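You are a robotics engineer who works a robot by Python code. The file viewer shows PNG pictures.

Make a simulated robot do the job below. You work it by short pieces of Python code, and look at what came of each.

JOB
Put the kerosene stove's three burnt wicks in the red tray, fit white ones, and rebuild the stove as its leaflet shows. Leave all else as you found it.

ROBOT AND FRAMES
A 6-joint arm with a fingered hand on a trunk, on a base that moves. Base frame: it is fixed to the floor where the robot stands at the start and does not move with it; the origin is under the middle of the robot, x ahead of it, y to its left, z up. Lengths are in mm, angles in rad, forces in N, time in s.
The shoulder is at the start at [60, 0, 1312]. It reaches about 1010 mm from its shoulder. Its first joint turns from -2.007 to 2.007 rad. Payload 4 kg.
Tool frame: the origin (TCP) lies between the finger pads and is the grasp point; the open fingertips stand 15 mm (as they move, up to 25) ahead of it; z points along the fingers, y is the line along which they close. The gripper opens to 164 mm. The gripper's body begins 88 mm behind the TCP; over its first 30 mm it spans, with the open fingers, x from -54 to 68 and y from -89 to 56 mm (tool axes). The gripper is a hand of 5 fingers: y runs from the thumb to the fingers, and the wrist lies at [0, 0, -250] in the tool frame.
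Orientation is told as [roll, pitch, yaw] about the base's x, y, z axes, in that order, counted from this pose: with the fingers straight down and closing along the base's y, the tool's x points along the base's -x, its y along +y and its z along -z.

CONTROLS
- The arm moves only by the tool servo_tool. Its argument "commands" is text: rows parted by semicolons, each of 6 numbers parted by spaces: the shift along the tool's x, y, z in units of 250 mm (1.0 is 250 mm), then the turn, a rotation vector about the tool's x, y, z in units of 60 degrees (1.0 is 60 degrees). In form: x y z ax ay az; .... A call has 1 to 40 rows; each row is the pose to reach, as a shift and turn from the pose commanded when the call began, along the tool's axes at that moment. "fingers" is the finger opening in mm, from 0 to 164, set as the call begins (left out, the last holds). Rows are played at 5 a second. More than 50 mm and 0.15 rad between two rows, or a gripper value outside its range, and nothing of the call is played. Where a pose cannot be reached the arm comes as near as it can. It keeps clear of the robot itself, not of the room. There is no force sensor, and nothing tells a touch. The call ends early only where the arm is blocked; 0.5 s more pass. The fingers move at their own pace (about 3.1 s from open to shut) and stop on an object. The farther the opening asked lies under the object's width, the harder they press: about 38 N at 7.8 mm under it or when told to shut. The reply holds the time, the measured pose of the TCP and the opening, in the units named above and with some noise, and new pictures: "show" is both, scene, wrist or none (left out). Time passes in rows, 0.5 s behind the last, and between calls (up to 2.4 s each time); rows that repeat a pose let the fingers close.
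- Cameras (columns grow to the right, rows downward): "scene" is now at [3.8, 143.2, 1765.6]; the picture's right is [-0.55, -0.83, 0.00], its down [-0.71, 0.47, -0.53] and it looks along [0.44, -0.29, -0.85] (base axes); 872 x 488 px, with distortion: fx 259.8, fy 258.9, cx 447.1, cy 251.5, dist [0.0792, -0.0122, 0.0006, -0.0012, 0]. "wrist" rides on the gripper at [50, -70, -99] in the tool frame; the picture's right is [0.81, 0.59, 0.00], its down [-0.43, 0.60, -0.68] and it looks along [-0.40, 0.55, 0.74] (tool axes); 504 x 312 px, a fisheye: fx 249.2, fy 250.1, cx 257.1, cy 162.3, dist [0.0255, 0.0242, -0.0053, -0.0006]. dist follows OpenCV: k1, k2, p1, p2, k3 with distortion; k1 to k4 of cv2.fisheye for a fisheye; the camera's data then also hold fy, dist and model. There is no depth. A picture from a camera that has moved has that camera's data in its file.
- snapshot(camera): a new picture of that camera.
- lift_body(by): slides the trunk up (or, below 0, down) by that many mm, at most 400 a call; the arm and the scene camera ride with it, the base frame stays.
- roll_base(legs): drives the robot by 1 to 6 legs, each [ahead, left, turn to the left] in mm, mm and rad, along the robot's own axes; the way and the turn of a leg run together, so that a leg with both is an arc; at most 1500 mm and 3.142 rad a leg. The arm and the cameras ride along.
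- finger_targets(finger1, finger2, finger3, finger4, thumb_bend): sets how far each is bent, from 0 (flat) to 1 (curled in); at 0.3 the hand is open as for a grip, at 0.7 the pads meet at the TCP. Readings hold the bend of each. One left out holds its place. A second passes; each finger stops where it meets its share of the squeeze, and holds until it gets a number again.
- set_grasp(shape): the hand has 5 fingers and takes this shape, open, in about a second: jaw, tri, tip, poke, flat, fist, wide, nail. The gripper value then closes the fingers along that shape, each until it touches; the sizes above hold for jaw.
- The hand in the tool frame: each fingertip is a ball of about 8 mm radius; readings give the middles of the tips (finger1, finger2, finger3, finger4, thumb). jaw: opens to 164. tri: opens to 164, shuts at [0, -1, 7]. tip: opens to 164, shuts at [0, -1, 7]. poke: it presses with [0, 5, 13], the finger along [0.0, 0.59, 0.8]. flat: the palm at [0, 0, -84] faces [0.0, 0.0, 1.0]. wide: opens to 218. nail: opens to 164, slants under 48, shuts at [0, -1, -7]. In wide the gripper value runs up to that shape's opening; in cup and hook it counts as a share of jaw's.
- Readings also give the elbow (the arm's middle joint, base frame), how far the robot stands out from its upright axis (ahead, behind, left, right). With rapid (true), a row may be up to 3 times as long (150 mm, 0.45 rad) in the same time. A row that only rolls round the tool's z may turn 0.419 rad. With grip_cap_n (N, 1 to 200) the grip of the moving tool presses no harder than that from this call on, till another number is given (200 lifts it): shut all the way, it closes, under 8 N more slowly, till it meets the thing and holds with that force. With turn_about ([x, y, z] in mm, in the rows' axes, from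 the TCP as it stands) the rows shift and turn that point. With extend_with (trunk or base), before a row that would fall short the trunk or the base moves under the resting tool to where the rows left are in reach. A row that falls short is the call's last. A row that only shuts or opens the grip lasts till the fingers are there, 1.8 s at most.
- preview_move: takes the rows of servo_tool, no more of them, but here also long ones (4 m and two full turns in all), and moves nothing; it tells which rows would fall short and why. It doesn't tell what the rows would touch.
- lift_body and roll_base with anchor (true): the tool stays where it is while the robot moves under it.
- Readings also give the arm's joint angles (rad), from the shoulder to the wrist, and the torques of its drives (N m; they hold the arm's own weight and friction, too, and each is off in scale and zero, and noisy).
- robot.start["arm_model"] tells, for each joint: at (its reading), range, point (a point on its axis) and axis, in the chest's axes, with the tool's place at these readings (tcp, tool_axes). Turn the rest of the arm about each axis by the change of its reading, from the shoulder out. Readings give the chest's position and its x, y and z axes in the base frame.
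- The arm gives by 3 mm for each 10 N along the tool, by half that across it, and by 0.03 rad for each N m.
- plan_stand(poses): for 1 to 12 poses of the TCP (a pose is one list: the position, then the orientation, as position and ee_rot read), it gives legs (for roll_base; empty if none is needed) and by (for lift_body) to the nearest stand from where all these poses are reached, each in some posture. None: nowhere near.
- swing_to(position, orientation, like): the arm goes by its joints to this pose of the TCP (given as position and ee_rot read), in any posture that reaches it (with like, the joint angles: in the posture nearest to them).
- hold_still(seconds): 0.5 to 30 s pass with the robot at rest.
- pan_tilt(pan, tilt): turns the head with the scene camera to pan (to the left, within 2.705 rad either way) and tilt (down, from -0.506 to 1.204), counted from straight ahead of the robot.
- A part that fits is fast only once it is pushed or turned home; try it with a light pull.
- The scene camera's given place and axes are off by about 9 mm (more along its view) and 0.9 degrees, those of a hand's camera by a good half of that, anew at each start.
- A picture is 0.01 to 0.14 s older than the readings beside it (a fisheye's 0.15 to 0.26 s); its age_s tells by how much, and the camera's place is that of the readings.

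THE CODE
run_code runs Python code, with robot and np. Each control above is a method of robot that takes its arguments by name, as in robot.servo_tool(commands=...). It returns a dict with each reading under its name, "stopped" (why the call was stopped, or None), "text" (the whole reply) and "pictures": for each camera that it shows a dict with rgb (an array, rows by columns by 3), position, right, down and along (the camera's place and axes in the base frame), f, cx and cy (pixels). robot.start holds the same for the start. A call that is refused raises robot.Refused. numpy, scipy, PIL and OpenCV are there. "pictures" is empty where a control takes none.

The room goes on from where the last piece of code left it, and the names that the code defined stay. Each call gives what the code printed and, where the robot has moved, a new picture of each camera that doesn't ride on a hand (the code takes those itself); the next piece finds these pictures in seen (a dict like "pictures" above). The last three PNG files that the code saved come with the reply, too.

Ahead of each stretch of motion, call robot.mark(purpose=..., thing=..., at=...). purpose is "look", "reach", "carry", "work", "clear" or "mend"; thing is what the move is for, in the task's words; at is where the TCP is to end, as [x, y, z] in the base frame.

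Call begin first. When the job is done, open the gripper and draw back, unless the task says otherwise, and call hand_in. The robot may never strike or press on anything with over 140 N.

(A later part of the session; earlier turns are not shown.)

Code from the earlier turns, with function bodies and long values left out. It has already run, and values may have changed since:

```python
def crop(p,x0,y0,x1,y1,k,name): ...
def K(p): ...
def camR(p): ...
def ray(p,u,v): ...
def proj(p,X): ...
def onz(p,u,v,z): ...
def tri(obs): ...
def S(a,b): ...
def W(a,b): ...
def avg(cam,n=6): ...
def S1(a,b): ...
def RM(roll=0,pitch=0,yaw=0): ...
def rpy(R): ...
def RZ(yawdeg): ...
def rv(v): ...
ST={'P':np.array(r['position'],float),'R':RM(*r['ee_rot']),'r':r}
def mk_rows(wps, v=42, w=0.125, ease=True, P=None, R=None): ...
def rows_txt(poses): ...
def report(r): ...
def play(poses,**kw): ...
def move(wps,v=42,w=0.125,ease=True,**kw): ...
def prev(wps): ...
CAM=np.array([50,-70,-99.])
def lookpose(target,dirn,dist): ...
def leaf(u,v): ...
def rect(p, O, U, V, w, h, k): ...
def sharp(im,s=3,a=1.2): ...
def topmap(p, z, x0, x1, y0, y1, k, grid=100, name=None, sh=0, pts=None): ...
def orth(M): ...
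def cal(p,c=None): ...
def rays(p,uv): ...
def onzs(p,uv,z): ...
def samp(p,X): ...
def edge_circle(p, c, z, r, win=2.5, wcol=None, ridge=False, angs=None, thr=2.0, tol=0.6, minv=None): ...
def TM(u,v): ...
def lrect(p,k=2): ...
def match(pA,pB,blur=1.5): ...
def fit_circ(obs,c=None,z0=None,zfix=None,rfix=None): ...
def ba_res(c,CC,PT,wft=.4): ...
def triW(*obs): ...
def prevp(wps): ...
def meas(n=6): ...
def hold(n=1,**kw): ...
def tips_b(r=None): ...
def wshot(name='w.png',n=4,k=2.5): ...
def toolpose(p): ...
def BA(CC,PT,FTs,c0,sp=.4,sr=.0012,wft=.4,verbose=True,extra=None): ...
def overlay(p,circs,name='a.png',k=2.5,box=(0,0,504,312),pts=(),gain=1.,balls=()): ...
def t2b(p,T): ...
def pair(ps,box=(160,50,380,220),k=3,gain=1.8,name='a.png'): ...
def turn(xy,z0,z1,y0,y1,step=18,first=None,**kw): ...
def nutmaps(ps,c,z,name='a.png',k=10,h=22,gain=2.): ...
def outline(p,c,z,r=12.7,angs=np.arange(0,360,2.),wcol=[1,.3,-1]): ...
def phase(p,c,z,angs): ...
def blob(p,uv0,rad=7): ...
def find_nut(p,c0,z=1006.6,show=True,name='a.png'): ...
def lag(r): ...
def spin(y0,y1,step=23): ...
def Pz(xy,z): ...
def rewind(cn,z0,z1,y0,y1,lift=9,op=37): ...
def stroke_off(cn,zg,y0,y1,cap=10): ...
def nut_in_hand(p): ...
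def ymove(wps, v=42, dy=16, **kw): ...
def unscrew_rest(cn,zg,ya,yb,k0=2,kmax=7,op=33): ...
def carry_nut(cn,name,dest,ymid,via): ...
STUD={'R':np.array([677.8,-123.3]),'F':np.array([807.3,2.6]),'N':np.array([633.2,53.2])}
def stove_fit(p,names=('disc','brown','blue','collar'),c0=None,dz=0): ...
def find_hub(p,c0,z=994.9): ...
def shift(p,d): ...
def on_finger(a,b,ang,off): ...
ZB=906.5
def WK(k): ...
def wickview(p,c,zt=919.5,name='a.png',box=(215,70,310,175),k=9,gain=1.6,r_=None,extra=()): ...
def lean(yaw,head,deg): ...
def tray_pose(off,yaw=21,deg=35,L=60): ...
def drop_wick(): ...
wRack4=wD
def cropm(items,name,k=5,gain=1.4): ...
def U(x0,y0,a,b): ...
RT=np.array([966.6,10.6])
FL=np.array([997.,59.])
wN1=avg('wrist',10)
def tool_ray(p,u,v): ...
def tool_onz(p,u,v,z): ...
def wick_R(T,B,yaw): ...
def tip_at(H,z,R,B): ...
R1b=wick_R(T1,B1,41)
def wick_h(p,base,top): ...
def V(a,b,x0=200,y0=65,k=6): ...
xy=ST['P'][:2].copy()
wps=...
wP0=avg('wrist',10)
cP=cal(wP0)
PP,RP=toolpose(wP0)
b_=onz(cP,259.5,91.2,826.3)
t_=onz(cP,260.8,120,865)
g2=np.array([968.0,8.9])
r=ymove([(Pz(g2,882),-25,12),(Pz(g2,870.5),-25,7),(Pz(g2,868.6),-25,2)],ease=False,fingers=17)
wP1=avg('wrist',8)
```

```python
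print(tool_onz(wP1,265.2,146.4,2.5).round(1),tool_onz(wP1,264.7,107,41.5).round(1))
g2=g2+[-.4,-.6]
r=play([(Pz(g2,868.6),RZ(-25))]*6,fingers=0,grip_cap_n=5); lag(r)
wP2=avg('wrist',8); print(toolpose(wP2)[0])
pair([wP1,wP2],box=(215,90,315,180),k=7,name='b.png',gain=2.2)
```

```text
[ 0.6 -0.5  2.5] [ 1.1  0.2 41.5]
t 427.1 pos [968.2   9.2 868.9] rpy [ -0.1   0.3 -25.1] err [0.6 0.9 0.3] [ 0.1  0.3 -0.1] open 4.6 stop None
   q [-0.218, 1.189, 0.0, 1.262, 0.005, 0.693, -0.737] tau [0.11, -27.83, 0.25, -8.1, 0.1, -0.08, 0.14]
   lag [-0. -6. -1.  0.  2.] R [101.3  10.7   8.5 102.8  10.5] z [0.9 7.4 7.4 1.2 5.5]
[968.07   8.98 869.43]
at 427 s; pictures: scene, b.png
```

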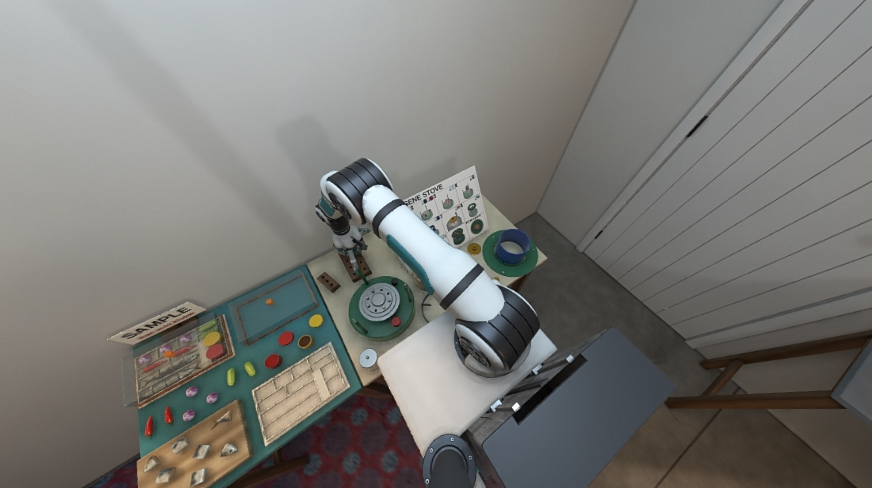

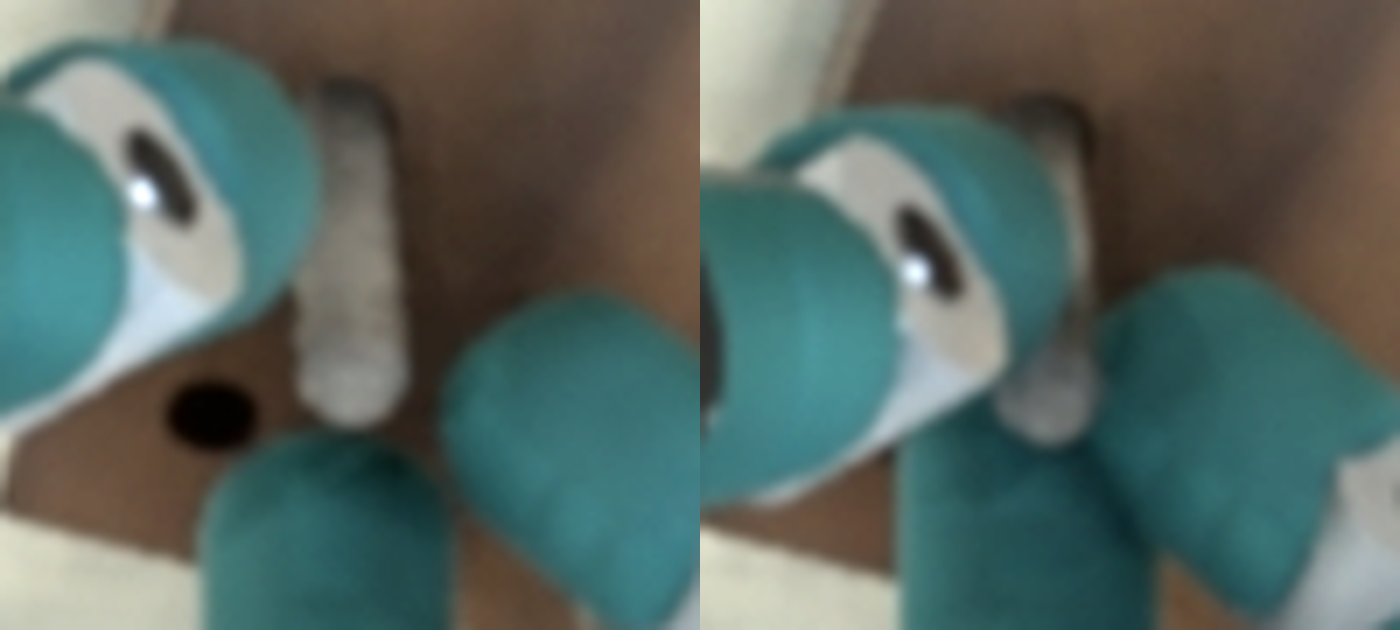

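```python
robot.mark(purpose='carry',thing='second white wick',at=[675,-3.4,922.5])
r=play([(Pz(g2,z),RZ(-25)) for z in [870,874,881,890,902,912]]); lag(r)
wP3=avg('wrist',8)
pair([wP2,wP3,wRack4],box=(225,70,300,170),k=6,name='b.png',gain=2.0)
```

```text
t 429.0 pos [968.1   7.  911.3] rpy [ -0.1   0.3 -25.1] err [ 0.5 -1.3 -0.7] [ 0.1  0.3 -0.1] open 4.6 stop None
   q [-0.216, 1.091, 0.0, 1.325, 0.005, 0.73, -0.738] tau [0.0, -27.45, 0.04, -7.68, 0.13, -0.08, 0.08]
   lag [-0. -6. -1. -1.  2.] R [98.6 10.7  8.5 98.6 10.5] z [1.8 7.4 7.4 2.9 5.5]
at 429 s; pictures: scene, b.png
```

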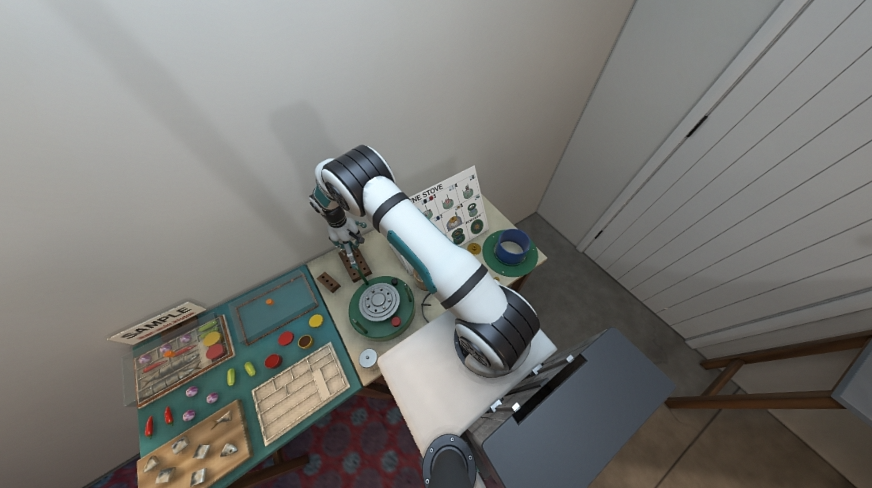

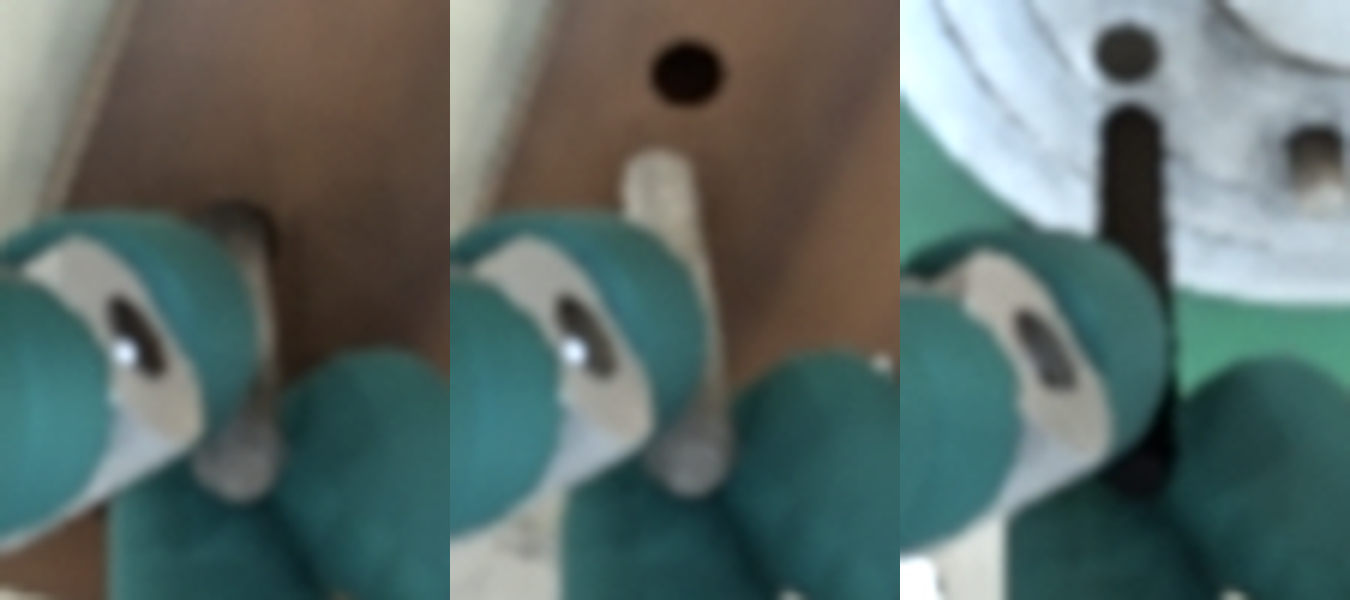

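```python
wP3=avg('wrist',12)
cropm([(wP3,(245,80,285,120)),(wP3,(245,125,285,165))],'a.png',k=18,gain=1.8)
for z in [58,60.3,62]: print(tool_onz(wP3,259,99.3,z).round(1))
print(tool_onz(wP3,264.5,147.8,2.3).round(1), ST['r']['fingertips'])
```

```text
[-3.7  1.  58. ]
[-4.4  2.  60.3]
[-4.9  2.8 62. ]
[-0.1 -0.1  2.3] [[93.7, -30.6, 1.8], [7.1, 8.0, 7.4], [-4.9, 7.0, 7.4], [-94.1, -29.5, 2.9], [0.3, -10.5, 5.5]]
at 429 s; pictures: a.png
```

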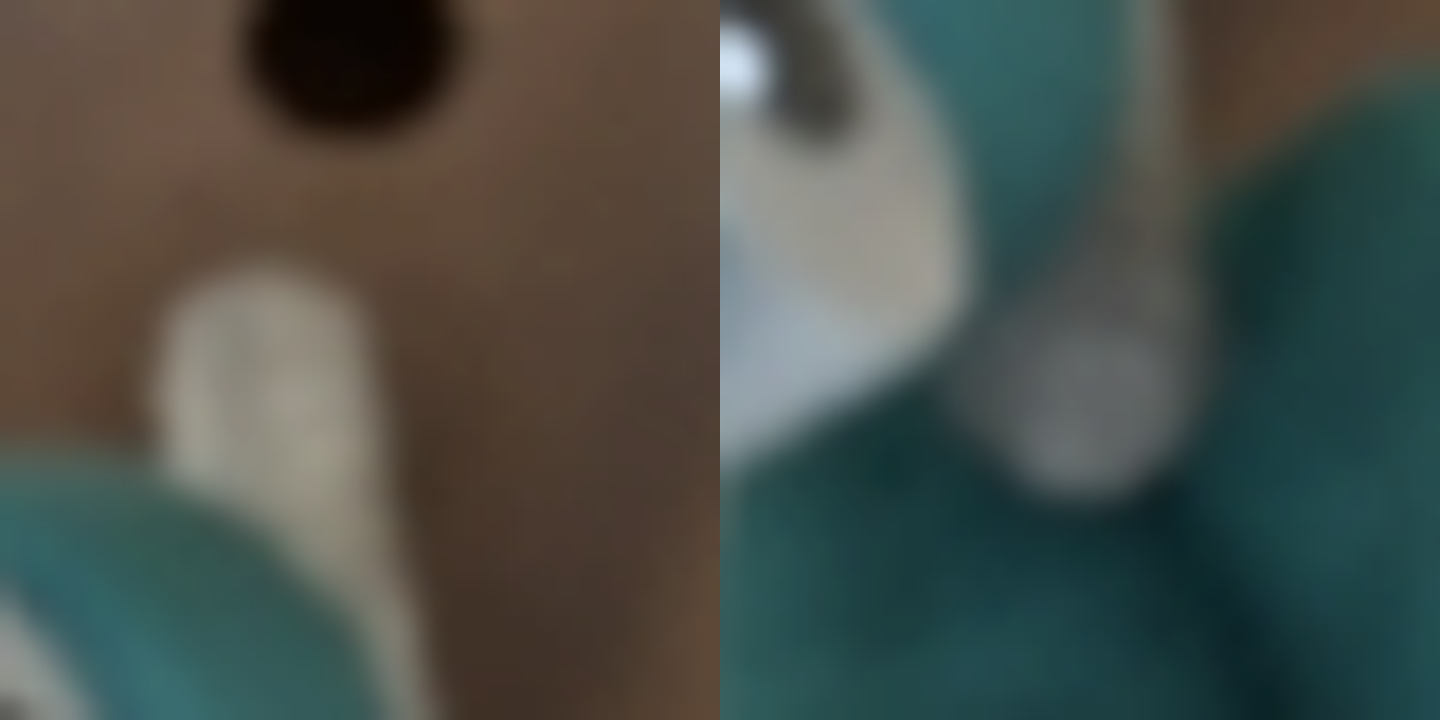

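```python
T2=np.array([-.1,-.1,2.3]); B2=np.array([-4.5,2.1,62.3])
R2=wick_R(T2,B2,-13); H2=np.array([674.9,-3.2])
wps=[([965,12,985],RZ(-25),36),([935,28,1034],RZ(-24),38),([810,48,1042],RZ(-18),42),([715,18,1038],R2,38),(tip_at(H2,965,R2,B2)+[3,0,0],R2,30),(tip_at(H2,923,R2,B2),R2,24),(tip_at(H2,914.5,R2,B2),R2,6)]
r=move(wps); lag(r)
wP4=avg('wrist',10)
overlay(cal(wP4),[(H2,ZB,4)]+[(WK(k),ZB,4) for k in (1,2,4)],'a.png',k=2.5,gain=1.1)
overlay(cal(wP4),[(H2,ZB,4)],'b.png',k=18,box=(235,70,285,120),gain=1.3)
```

```text
t 432.5 pos [675.4  -2.8 978.4] rpy [ -2.5   4.4 -13.2] err [0.4 0.2 1.4] [-0.3  0.2 -0.1] open 4.8 stop None
   q [-0.482, 0.541, 0.0, 2.25, 0.082, 0.433, -0.752] tau [-0.06, -17.54, -0.05, -4.23, 0.14, -0.04, 0.14]
   lag [-0. -6. -1. -1.  2.] R [98.7 10.7  8.5 98.6 10.5] z [3.  7.4 7.4 2.9 5.5]
at 433 s; pictures: scene, a.png, b.png
```

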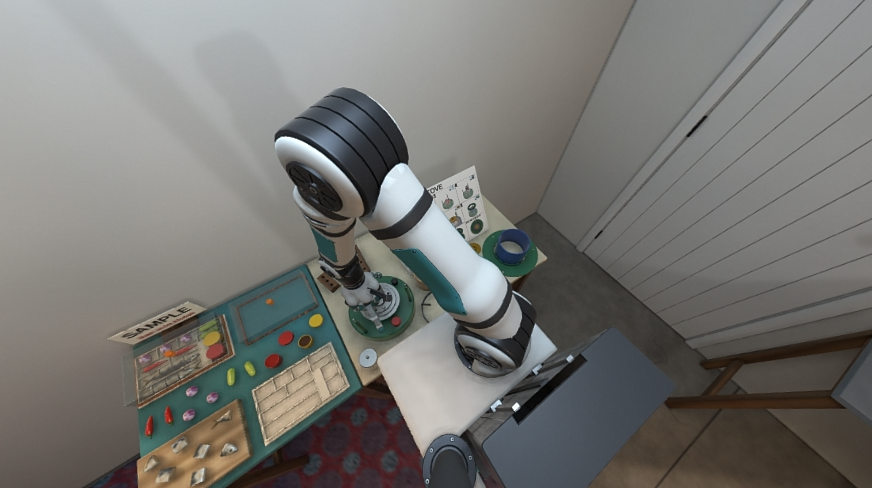

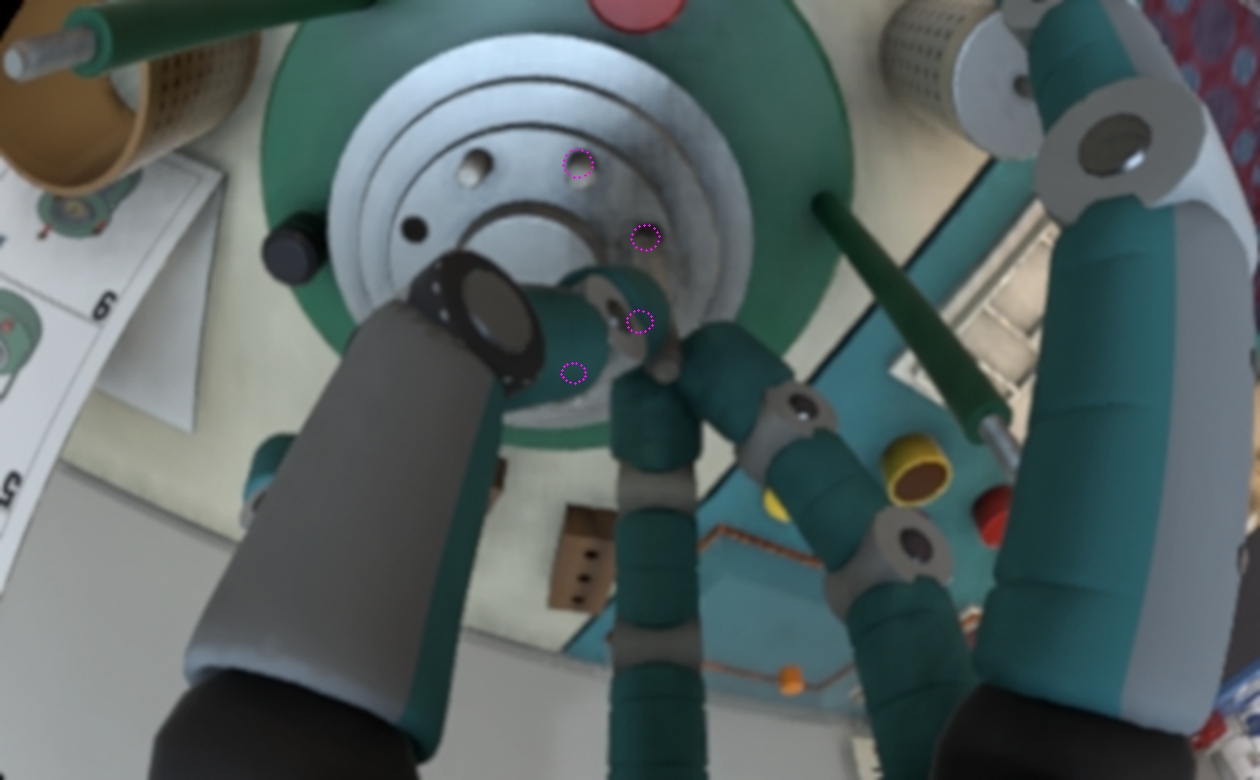

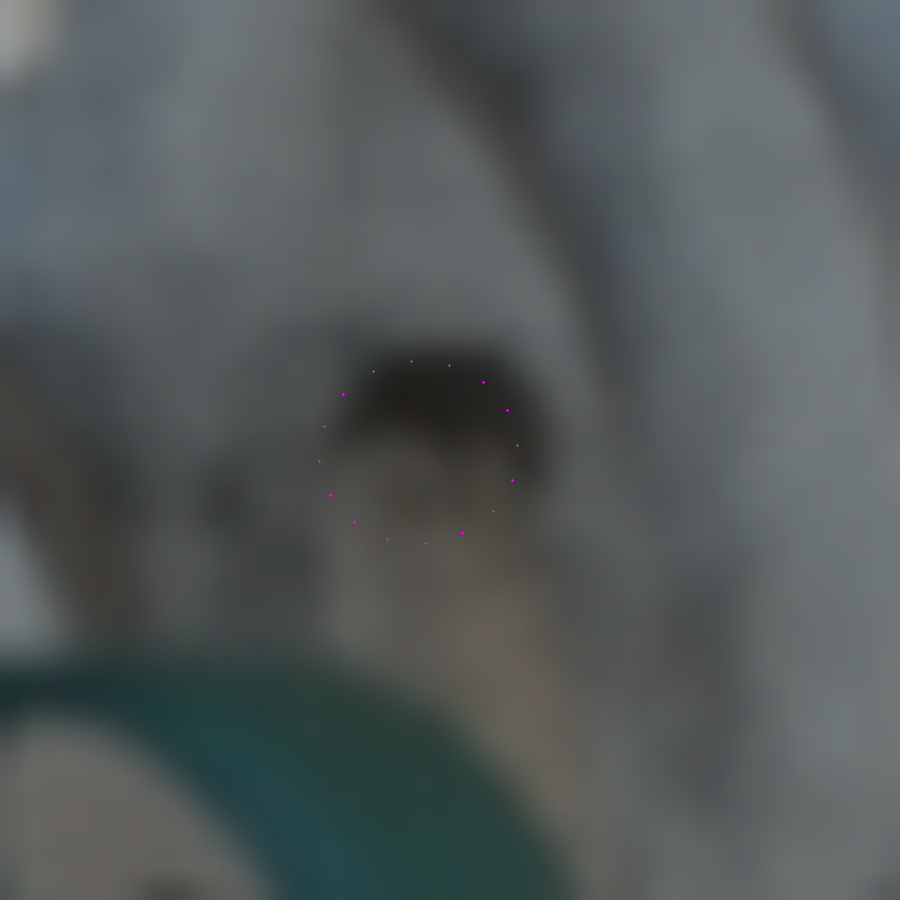

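```python
def offs(p,hole_uv,end_uv,zs=(58,60.3,62)):
    c=cal(p); P,R=toolpose(p); h=onz(c,*hole_uv,ZB); print('tool',P.round(1),'hole',h.round(1))
    for z in zs:
        q=tool_onz(p,*end_uv,z); print(q.round(1),(P+R@q).round(1),'need',(h-(P+R@q)).round(2))
offs(wP4,(259.1,93.9),(258.1,97.8))
pair([wP3,wP4],box=(235,75,290,165),k=10,name='a.png',gain=2.2)
```

```text
tool [674.5  -2.6 977.2] hole [673.8  -2.9 906.5]
[-3.5 -0.3 58. ] [672.8  -5.3 919.2] need [  0.96   2.45 -12.67]
[-4.2  0.7 60.3] [673.6  -4.6 916.8] need [  0.25   1.71 -10.27]
[-4.7  1.5 62. ] [674.1  -4.  915. ] need [-0.28  1.16 -8.51]
at 433 s; pictures: a.png
```

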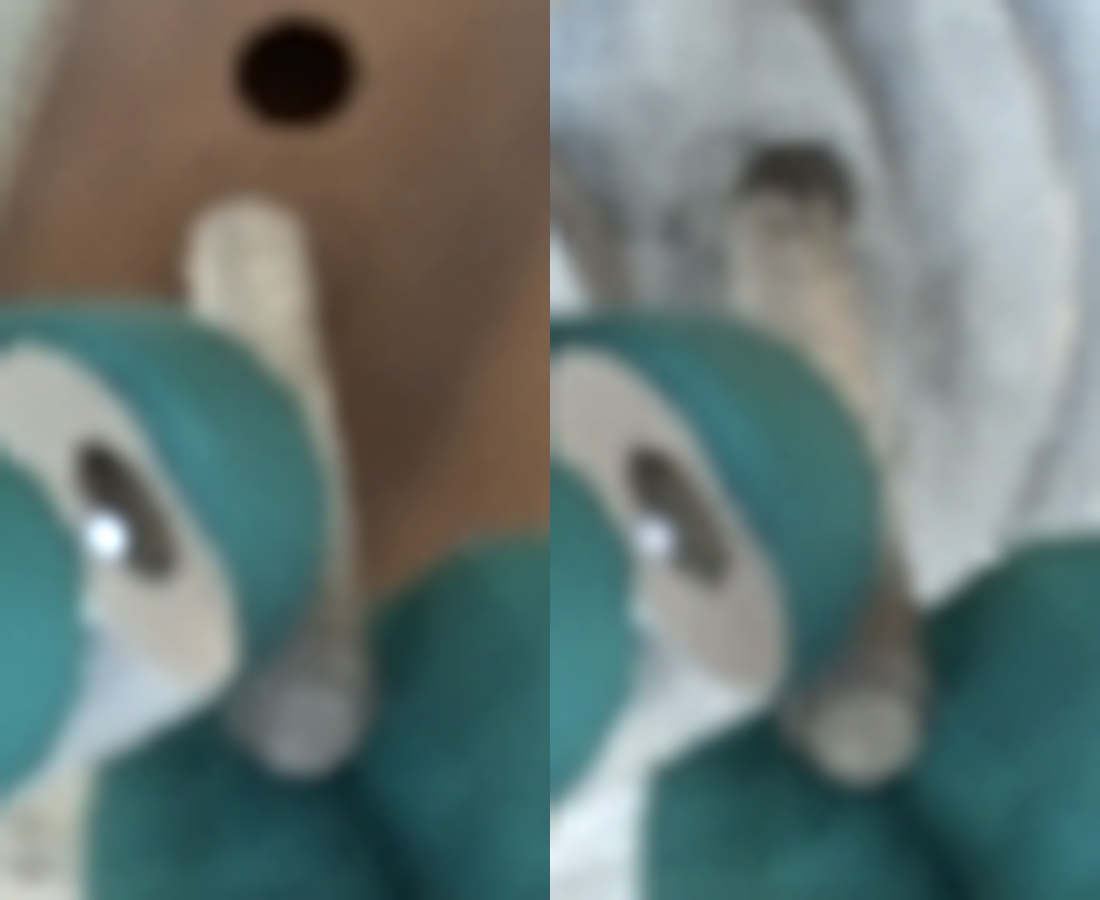

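```python
H2c=H2+[.3,1.6]
r=play([(tip_at(H2c,z,R2,B2),R2) for z in [912,909.5,907.5,905.5,903.5,901.5,900.5]]); lag(r)
wP5=avg('wrist',10)
pair([wP4,wP5],box=(235,75,290,165),k=10,name='a.png',gain=2.2)
```

```text
t 434.3 pos [675.3  -1.7 964.3] rpy [ -2.5   4.4 -13.2] err [-0.  -0.3  1.3] [-0.3  0.2 -0.1] open 4.8 stop None
   q [-0.485, 0.583, 0.0, 2.236, 0.087, 0.403, -0.756] tau [-0.77, -17.77, -0.11, -4.02, 0.17, -0.03, 0.13]
   lag [-0. -6. -1. -1.  2.] R [98.7 10.7  8.5 98.6 10.5] z [3.  7.4 7.4 2.9 5.5]
at 434 s; pictures: scene, a.png
```

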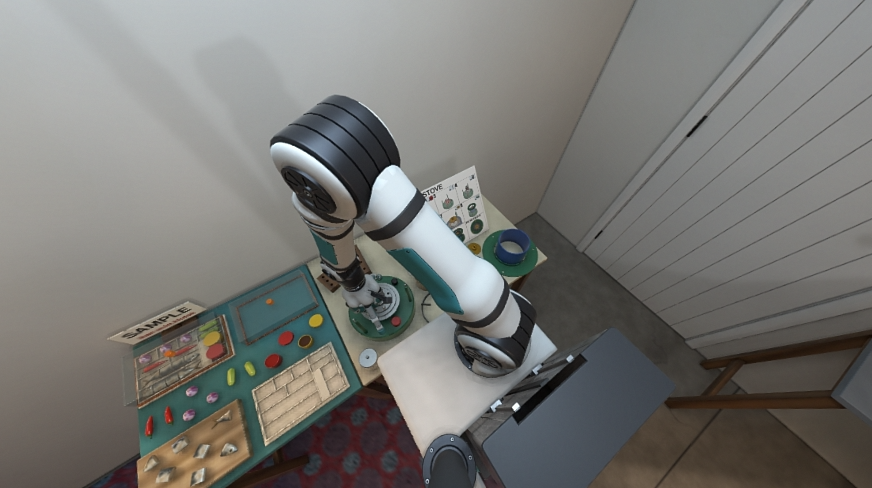

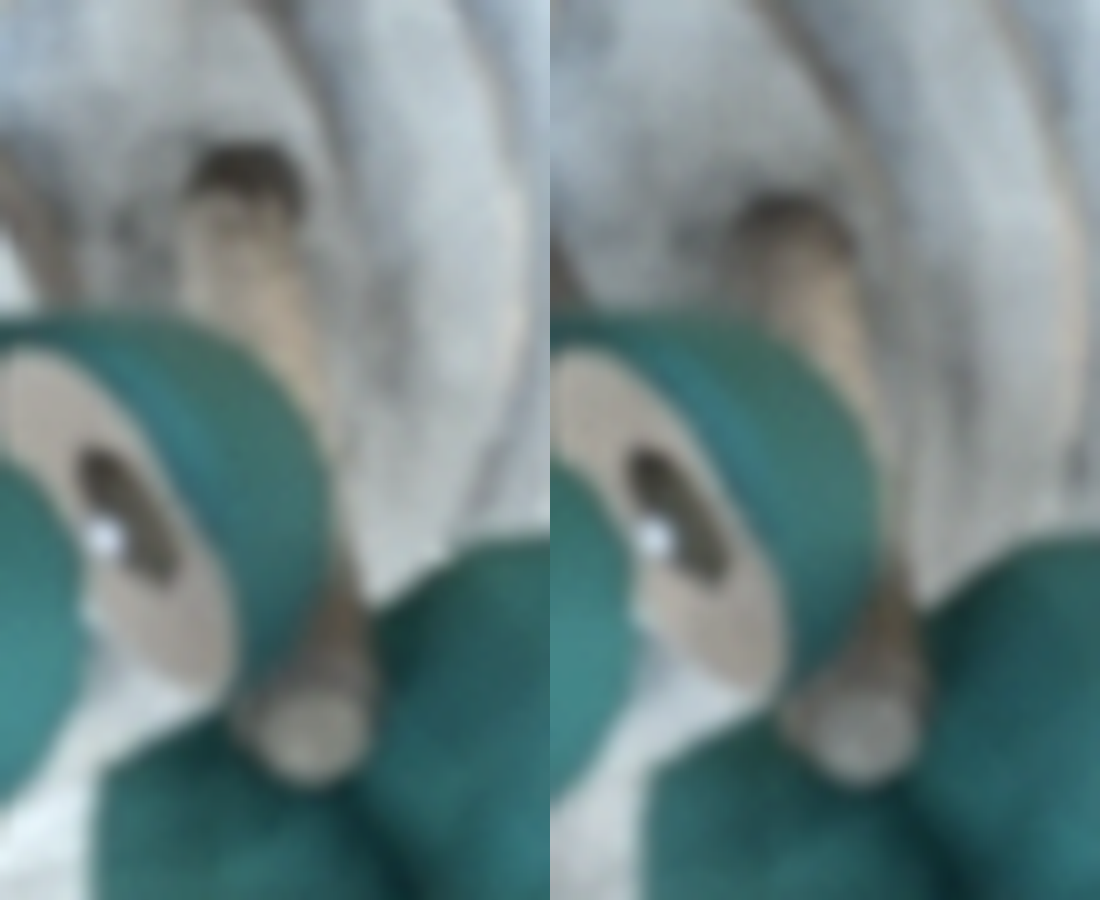

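```python
robot.mark(purpose='work',thing='second white wick',at=[675.3,-1.5,922])
P0=ST['P'].copy()
r=play([(Pz(P0[:2]+[0,-.3*min(1,i/3)],z),R2) for i,z in enumerate([959,953,946,939,933,928.5,925.5,923.5,922,921])]); lag(r)
wP6=avg('wrist',10); print(toolpose(wP6)[0])
pair([wP5,wP6],box=(200,65,320,185),k=6,name='a.png',gain=2.2)
```

```text
t 436.8 pos [675.6  -2.  923. ] rpy [ -1.9   4.2 -13.2] err [ 0.3 -0.3  2. ] [ 0.2 -0.  -0.1] open 5.3 stop None
   q [-0.482, 0.696, 0.0, 2.206, 0.122, 0.311, -0.796] tau [0.75, -17.17, 0.07, -2.77, 0.05, -0.08, 0.07]
   lag [-0. -5.  5. -1. -1.] R [98.7 10.7  8.2 98.6 10.3] z [3.  5.6 4.9 2.9 6.2]
[675.77  -1.51 923.02]
at 437 s; pictures: scene, a.png
```

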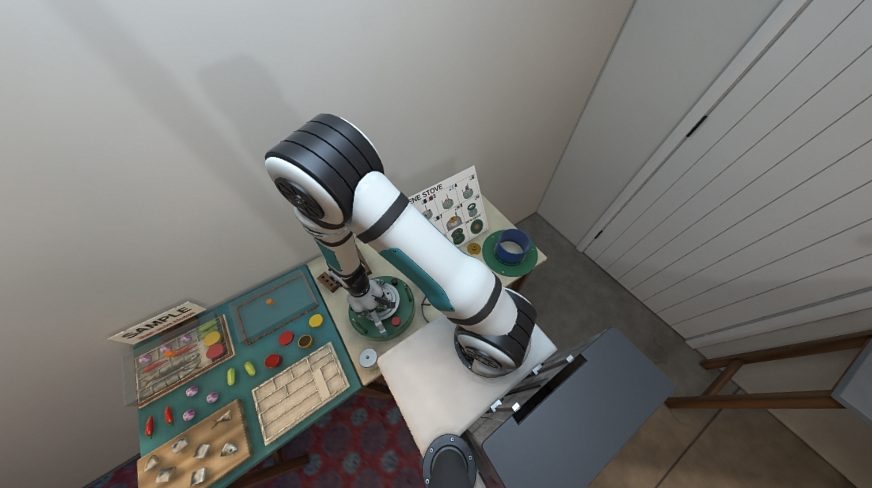

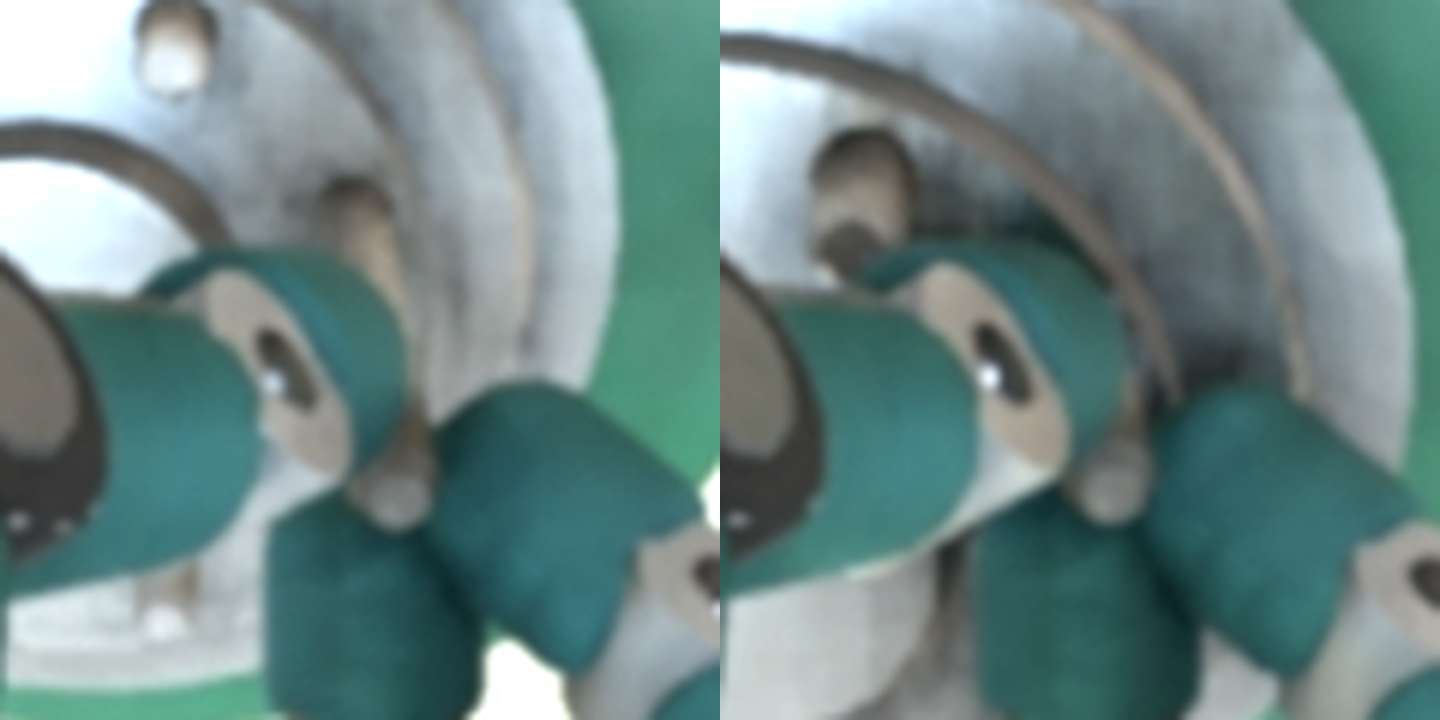

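```python
robot.mark(purpose='clear',thing='second white wick',at=[675.3,-2,940])
P0=ST['P'].copy(); xy=P0[:2]+[0,-.4]
r=play([(Pz(xy,z),R2) for z in [922,923,924.5,927,933,940,942]],fingers=13); lag(r)
wP7=avg('wrist',10)
cropm([(wP7,(190,55,330,175))],'a.png',k=8,gain=1.6)
```

```text
t 438.7 pos [676.4  -3.1 942.4] rpy [ -2.1   4.5 -13.3] err [ 1.1 -1.   0.4] [ 0.1  0.3 -0.2] open 12.7 stop None
   q [-0.478, 0.639, 0.0, 2.225, 0.108, 0.354, -0.784] tau [0.31, -17.86, 0.11, -4.59, 0.14, 0.06, 0.01]
   lag [ 0. -0.  0. -0.  1.] R [117.5  14.5  13.6 117.5  13.9] z [-9.9  7.6  6.3 -9.8  6.5]
at 439 s; pictures: scene, a.png
```

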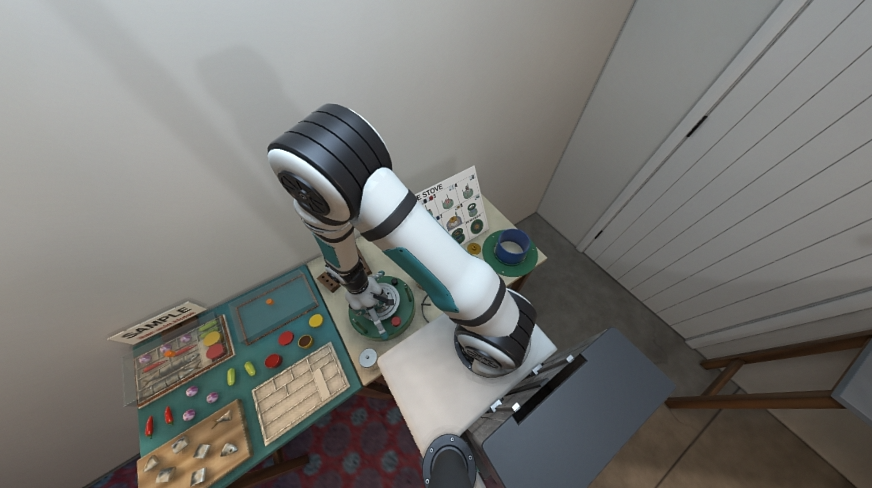

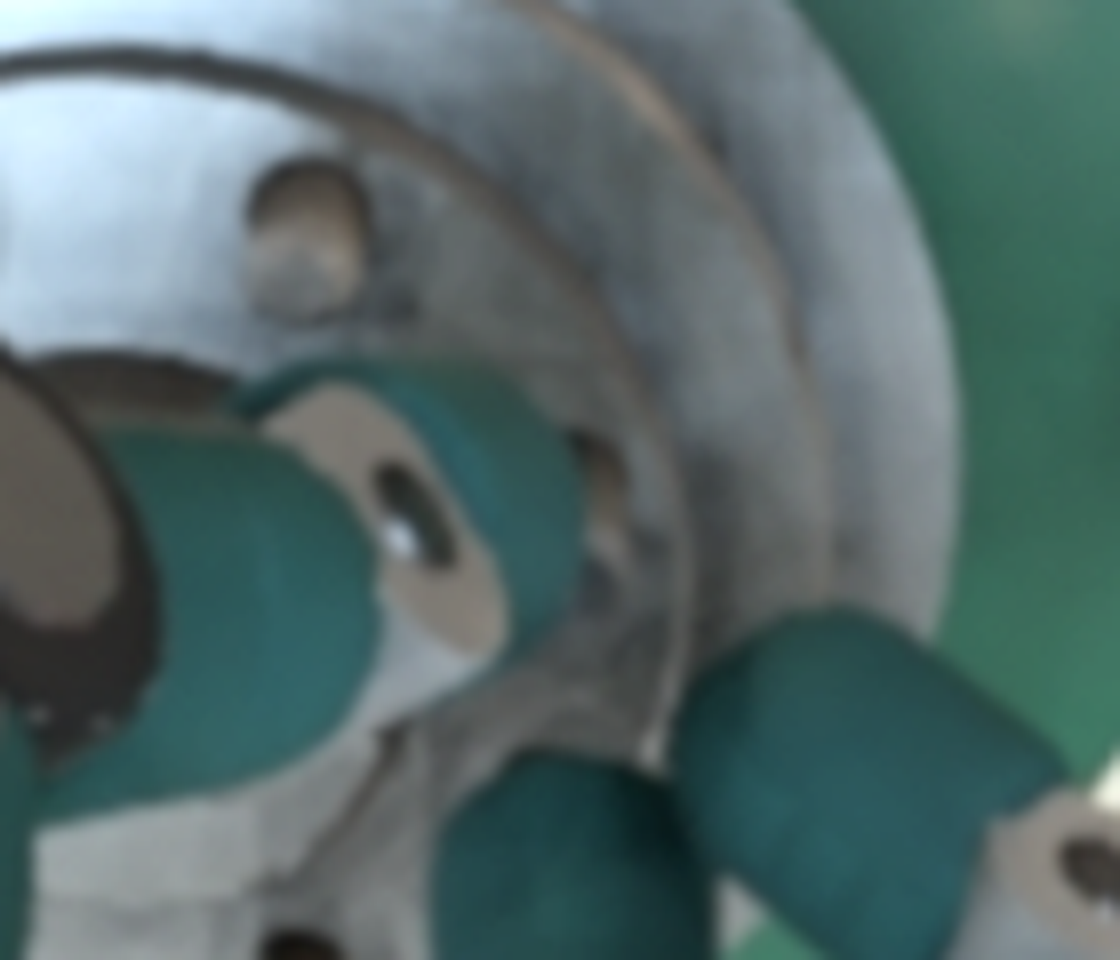

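```python
FLc=np.array([998.3,57.6])
robot.mark(purpose='reach',thing='third white wick',at=[998.3,57.6,868.5])
xy=ST['P'][:2].copy()
wps=[(Pz(xy+[2,-1],1000),RZ(-13),32),([700,2,1036],RZ(-20),36),([830,28,1044],RZ(-52),42),([945,50,1020],RZ(-77),42),([992,56,965],RZ(-79),36),(Pz(FLc,912),RZ(-79),28),(Pz(FLc,896),RZ(-79),8)]
rows=mk_rows(wps,w=0.14); print(len(rows)); print(robot.preview_move(commands=rows_txt(rows))['text'])
for P,R in rows:
    f1=P+R@np.array([113,-37,-8]); f4=P+R@np.array([-113,-37,-8]); cm=P+R@CAM
    print(P.round(0),'f1',f1.round(0),[round(np.hypot(*(f1[:2]-STUD[k][:2]))) for k in 'FN'],'f4',f4.round(0),round(np.hypot(*(f4[:2]-STUD['F'][:2]))),'wall',round(1062.5-.982*f4[0]-.19*f4[1]),round(1062.5-.982*P[0]-.19*P[1]))
```

```text
18
every row is in reach
fingertips at the last pose, as now bent (base frame): [[942.0, 160.0, 906.0], [1008.0, 68.0, 889.0], [1011.0, 52.0, 890.0], [984.0, -60.0, 906.0], [985.0, 55.0, 889.0]]
[676.  -2. 959.] f1 [558. -13. 974.] [250, 100] f4 [778. -64. 962.] 73 wall 311 399
[677.  -3. 990.] f1 [559. -14. 999.] [249, 100] f4 [779. -64. 997.] 73 wall 310 398
[ 690.   -0. 1019.] f1 [ 571.   -3. 1027.] [237, 84] f4 [ 787.  -68. 1027.] 74 wall 303 385
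[ 713.    5. 1037.] f1 [ 595.   15. 1045.] [213, 54] f4 [ 803.  -74. 1045.] 77 wall 288 361
[ 745.   11. 1039.] f1 [ 629.   38. 1047.] [182, 16] f4 [ 823.  -79. 1047.] 83 wall 270 329
[ 776.   17. 1041.] f1 [ 665.   59. 1049.] [153, 32] f4 [ 841.  -82. 1049.] 91 wall 252 297
[ 808.   24. 1043.] f1 [ 703.   80. 1051.] [130, 75] f4 [ 859.  -84. 1051.] 101 wall 235 265
[ 840.   30. 1042.] f1 [ 744.  100. 1050.] [116, 120] f4 [ 876.  -83. 1050.] 110 wall 218 232
[ 876.   37. 1034.] f1 [ 790.  119. 1042.] [118, 170] f4 [ 896.  -80. 1042.] 122 wall 198 196
[ 911.   44. 1027.] f1 [ 837.  137. 1035.] [137, 221] f4 [ 916.  -75. 1035.] 134 wall 177 159
[ 946.   50. 1019.] f1 [ 885.  152. 1027.] [168, 270] f4 [ 935.  -68. 1027.] 146 wall 157 124
[969.  53. 992.] f1 [ 909.  156. 1000.] [184, 294] f4 [ 956.  -65. 1000.] 163 wall 136 101
[991.  56. 966.] f1 [933. 160. 974.] [201, 318] f4 [976. -62. 974.] 181 wall 116 79
[995.  57. 939.] f1 [937. 161. 947.] [205, 322] f4 [980. -61. 947.] 184 wall 111 75
[998.  58. 913.] f1 [940. 161. 921.] [207, 326] f4 [983. -60. 921.] 187 wall 108 71
[998.  58. 904.] f1 [940. 161. 912.] [207, 326] f4 [984. -60. 912.] 187 wall 108 71
[998.  58. 899.] f1 [940. 161. 907.] [207, 326] f4 [984. -60. 907.] 187 wall 108 71
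[998.  58. 896.] f1 [940. 161. 904.] [207, 326] f4 [984. -60. 904.] 187 wall 108 71
at 439 s; pictures: scene
```

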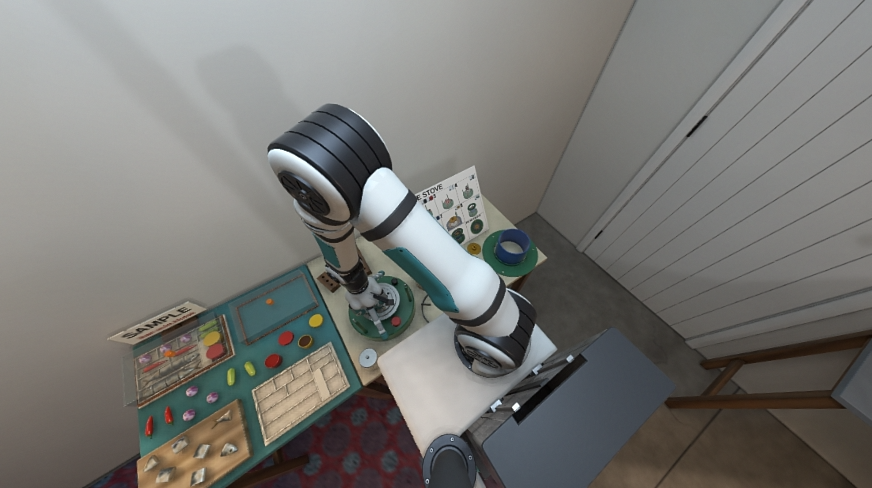

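```python
r=move(wps,w=0.14); ST['yaw']=-79
wQ0=avg('wrist',10)
overlay(cal(wQ0),[(FLc,826.3,4.5),(FLc,865,2.5)],'a.png',k=2.5,gain=1.2)
overlay(cal(wQ0),[(FLc,826.3,4.5),(FLc,865,2.5)],'b.png',k=9,box=(205,50,315,160),gain=1.4)
```

```text
t 442.9 pos [998.9  56.6 895.7] rpy [  0.1  -0.1 -79. ] err [ 0.6 -1.  -0.3] [-0.  -0.1  0. ] open 12.7 stop None
   q [-0.269, 1.251, 0.0, 1.04, -0.002, 0.848, 0.262] tau [0.04, -29.37, 0.34, -8.82, 0.14, 0.01, 0.15]
at 443 s; pictures: scene, a.png, b.png
```

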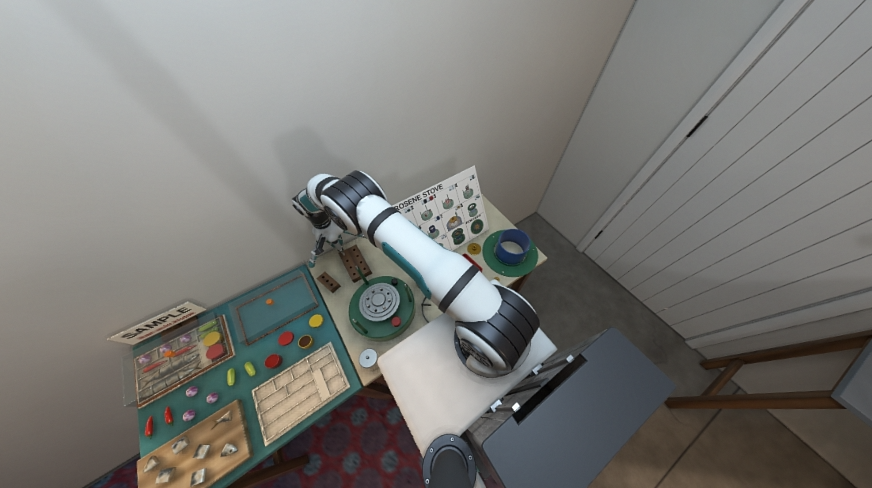

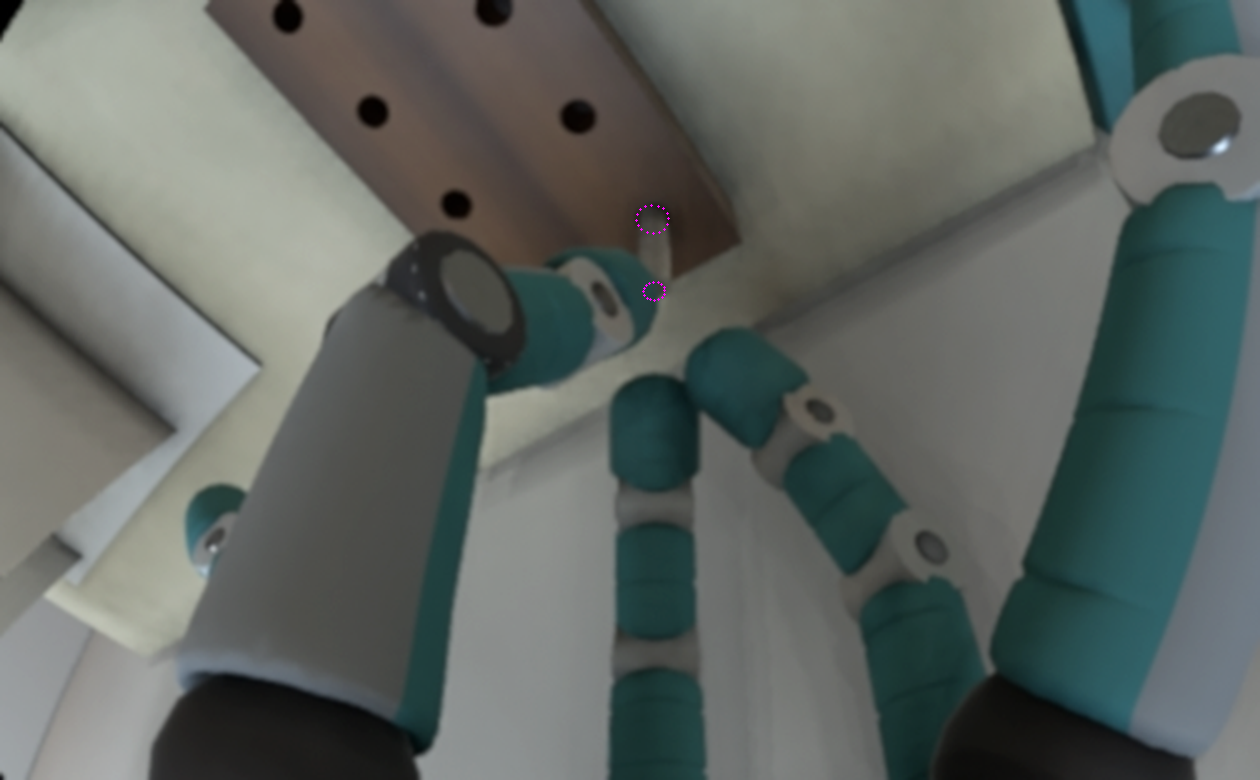

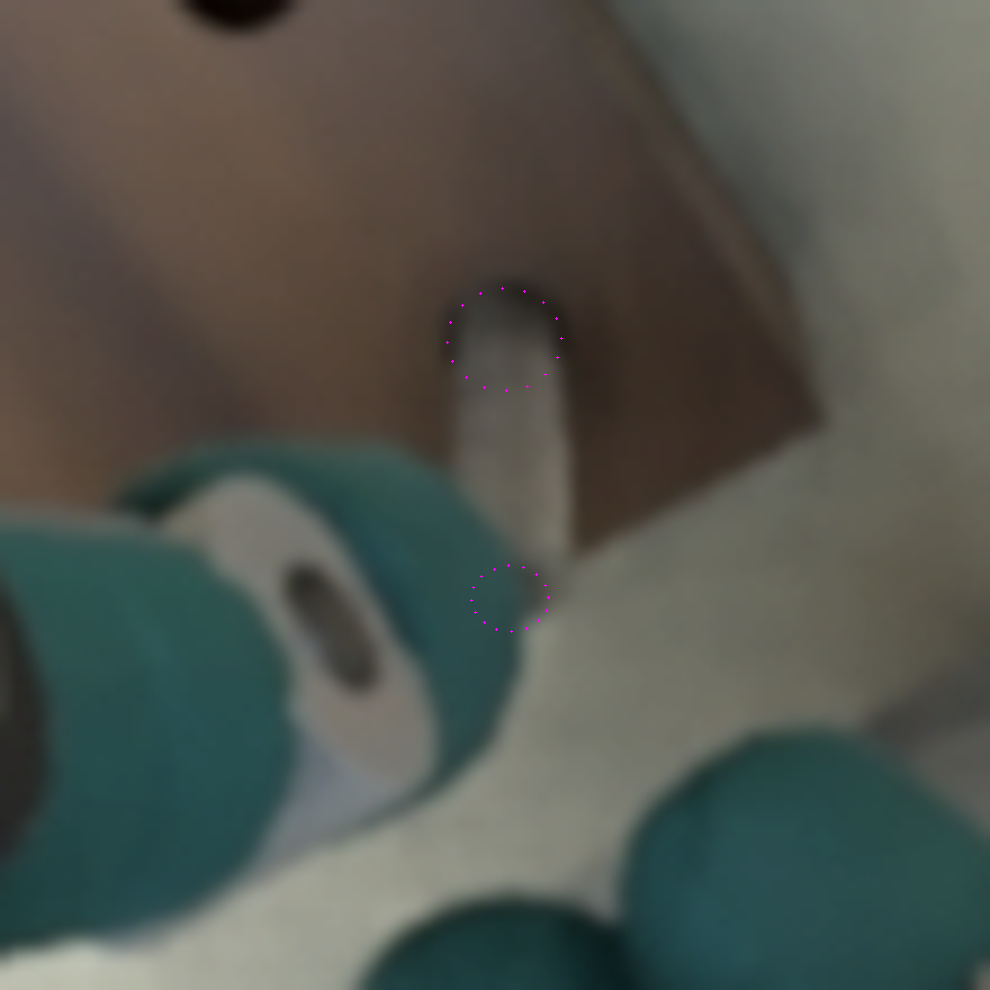

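```python
cQ=cal(wQ0); PQ,RQ=toolpose(wQ0); b_=onz(cQ,205+507/9-.5,50+337/9-.5,826.3); t_=onz(cQ,205+515/9-.5,50+598/9-.5,865); print(PQ,b_,t_,ST['P'])
print('tool',RQ.T@(b_-PQ),RQ.T@(t_-PQ))
```

```text
[999.45  58.63 895.76] [998.12  57.91 826.3 ] [998.37  57.91 865.  ] [998.3  57.6 896. ]
tool [-0.29 -1.28 69.46] [-0.43 -1.13 30.76]
at 443 s; pictures: none, as the robot has not moved
```

```python
g3=np.array([996.7,56.9])
r=ymove([(Pz(g3,882),-79,12),(Pz(g3,870.5),-79,7),(Pz(g3,868.6),-79,2)],ease=False,fingers=17); lag(r)
wQ1=avg('wrist',8); print(toolpose(wQ1)[0])
pair([wP1,wQ1],box=(215,90,315,180),k=7,name='b.png',gain=2.2)
```

```text
t 444.0 pos [996.8  54.9 868.7] rpy [  0.1  -0.1 -79. ] err [ 0.1 -2.   0.1] [-0.  -0.1  0. ] open 16.5 stop None
   q [-0.269, 1.307, 0.0, 1.007, -0.002, 0.826, 0.262] tau [-0.5, -29.5, 0.04, -8.54, 0.09, -0.12, 0.17]
   lag [ 0. -3. -1.  0. -1.] R [117.6  16.5  15.6 118.9  15.6] z [-11.7   7.    5.9 -11.2   7.3]
[996.51  57.86 868.64]
at 444 s; pictures: scene, b.png
```

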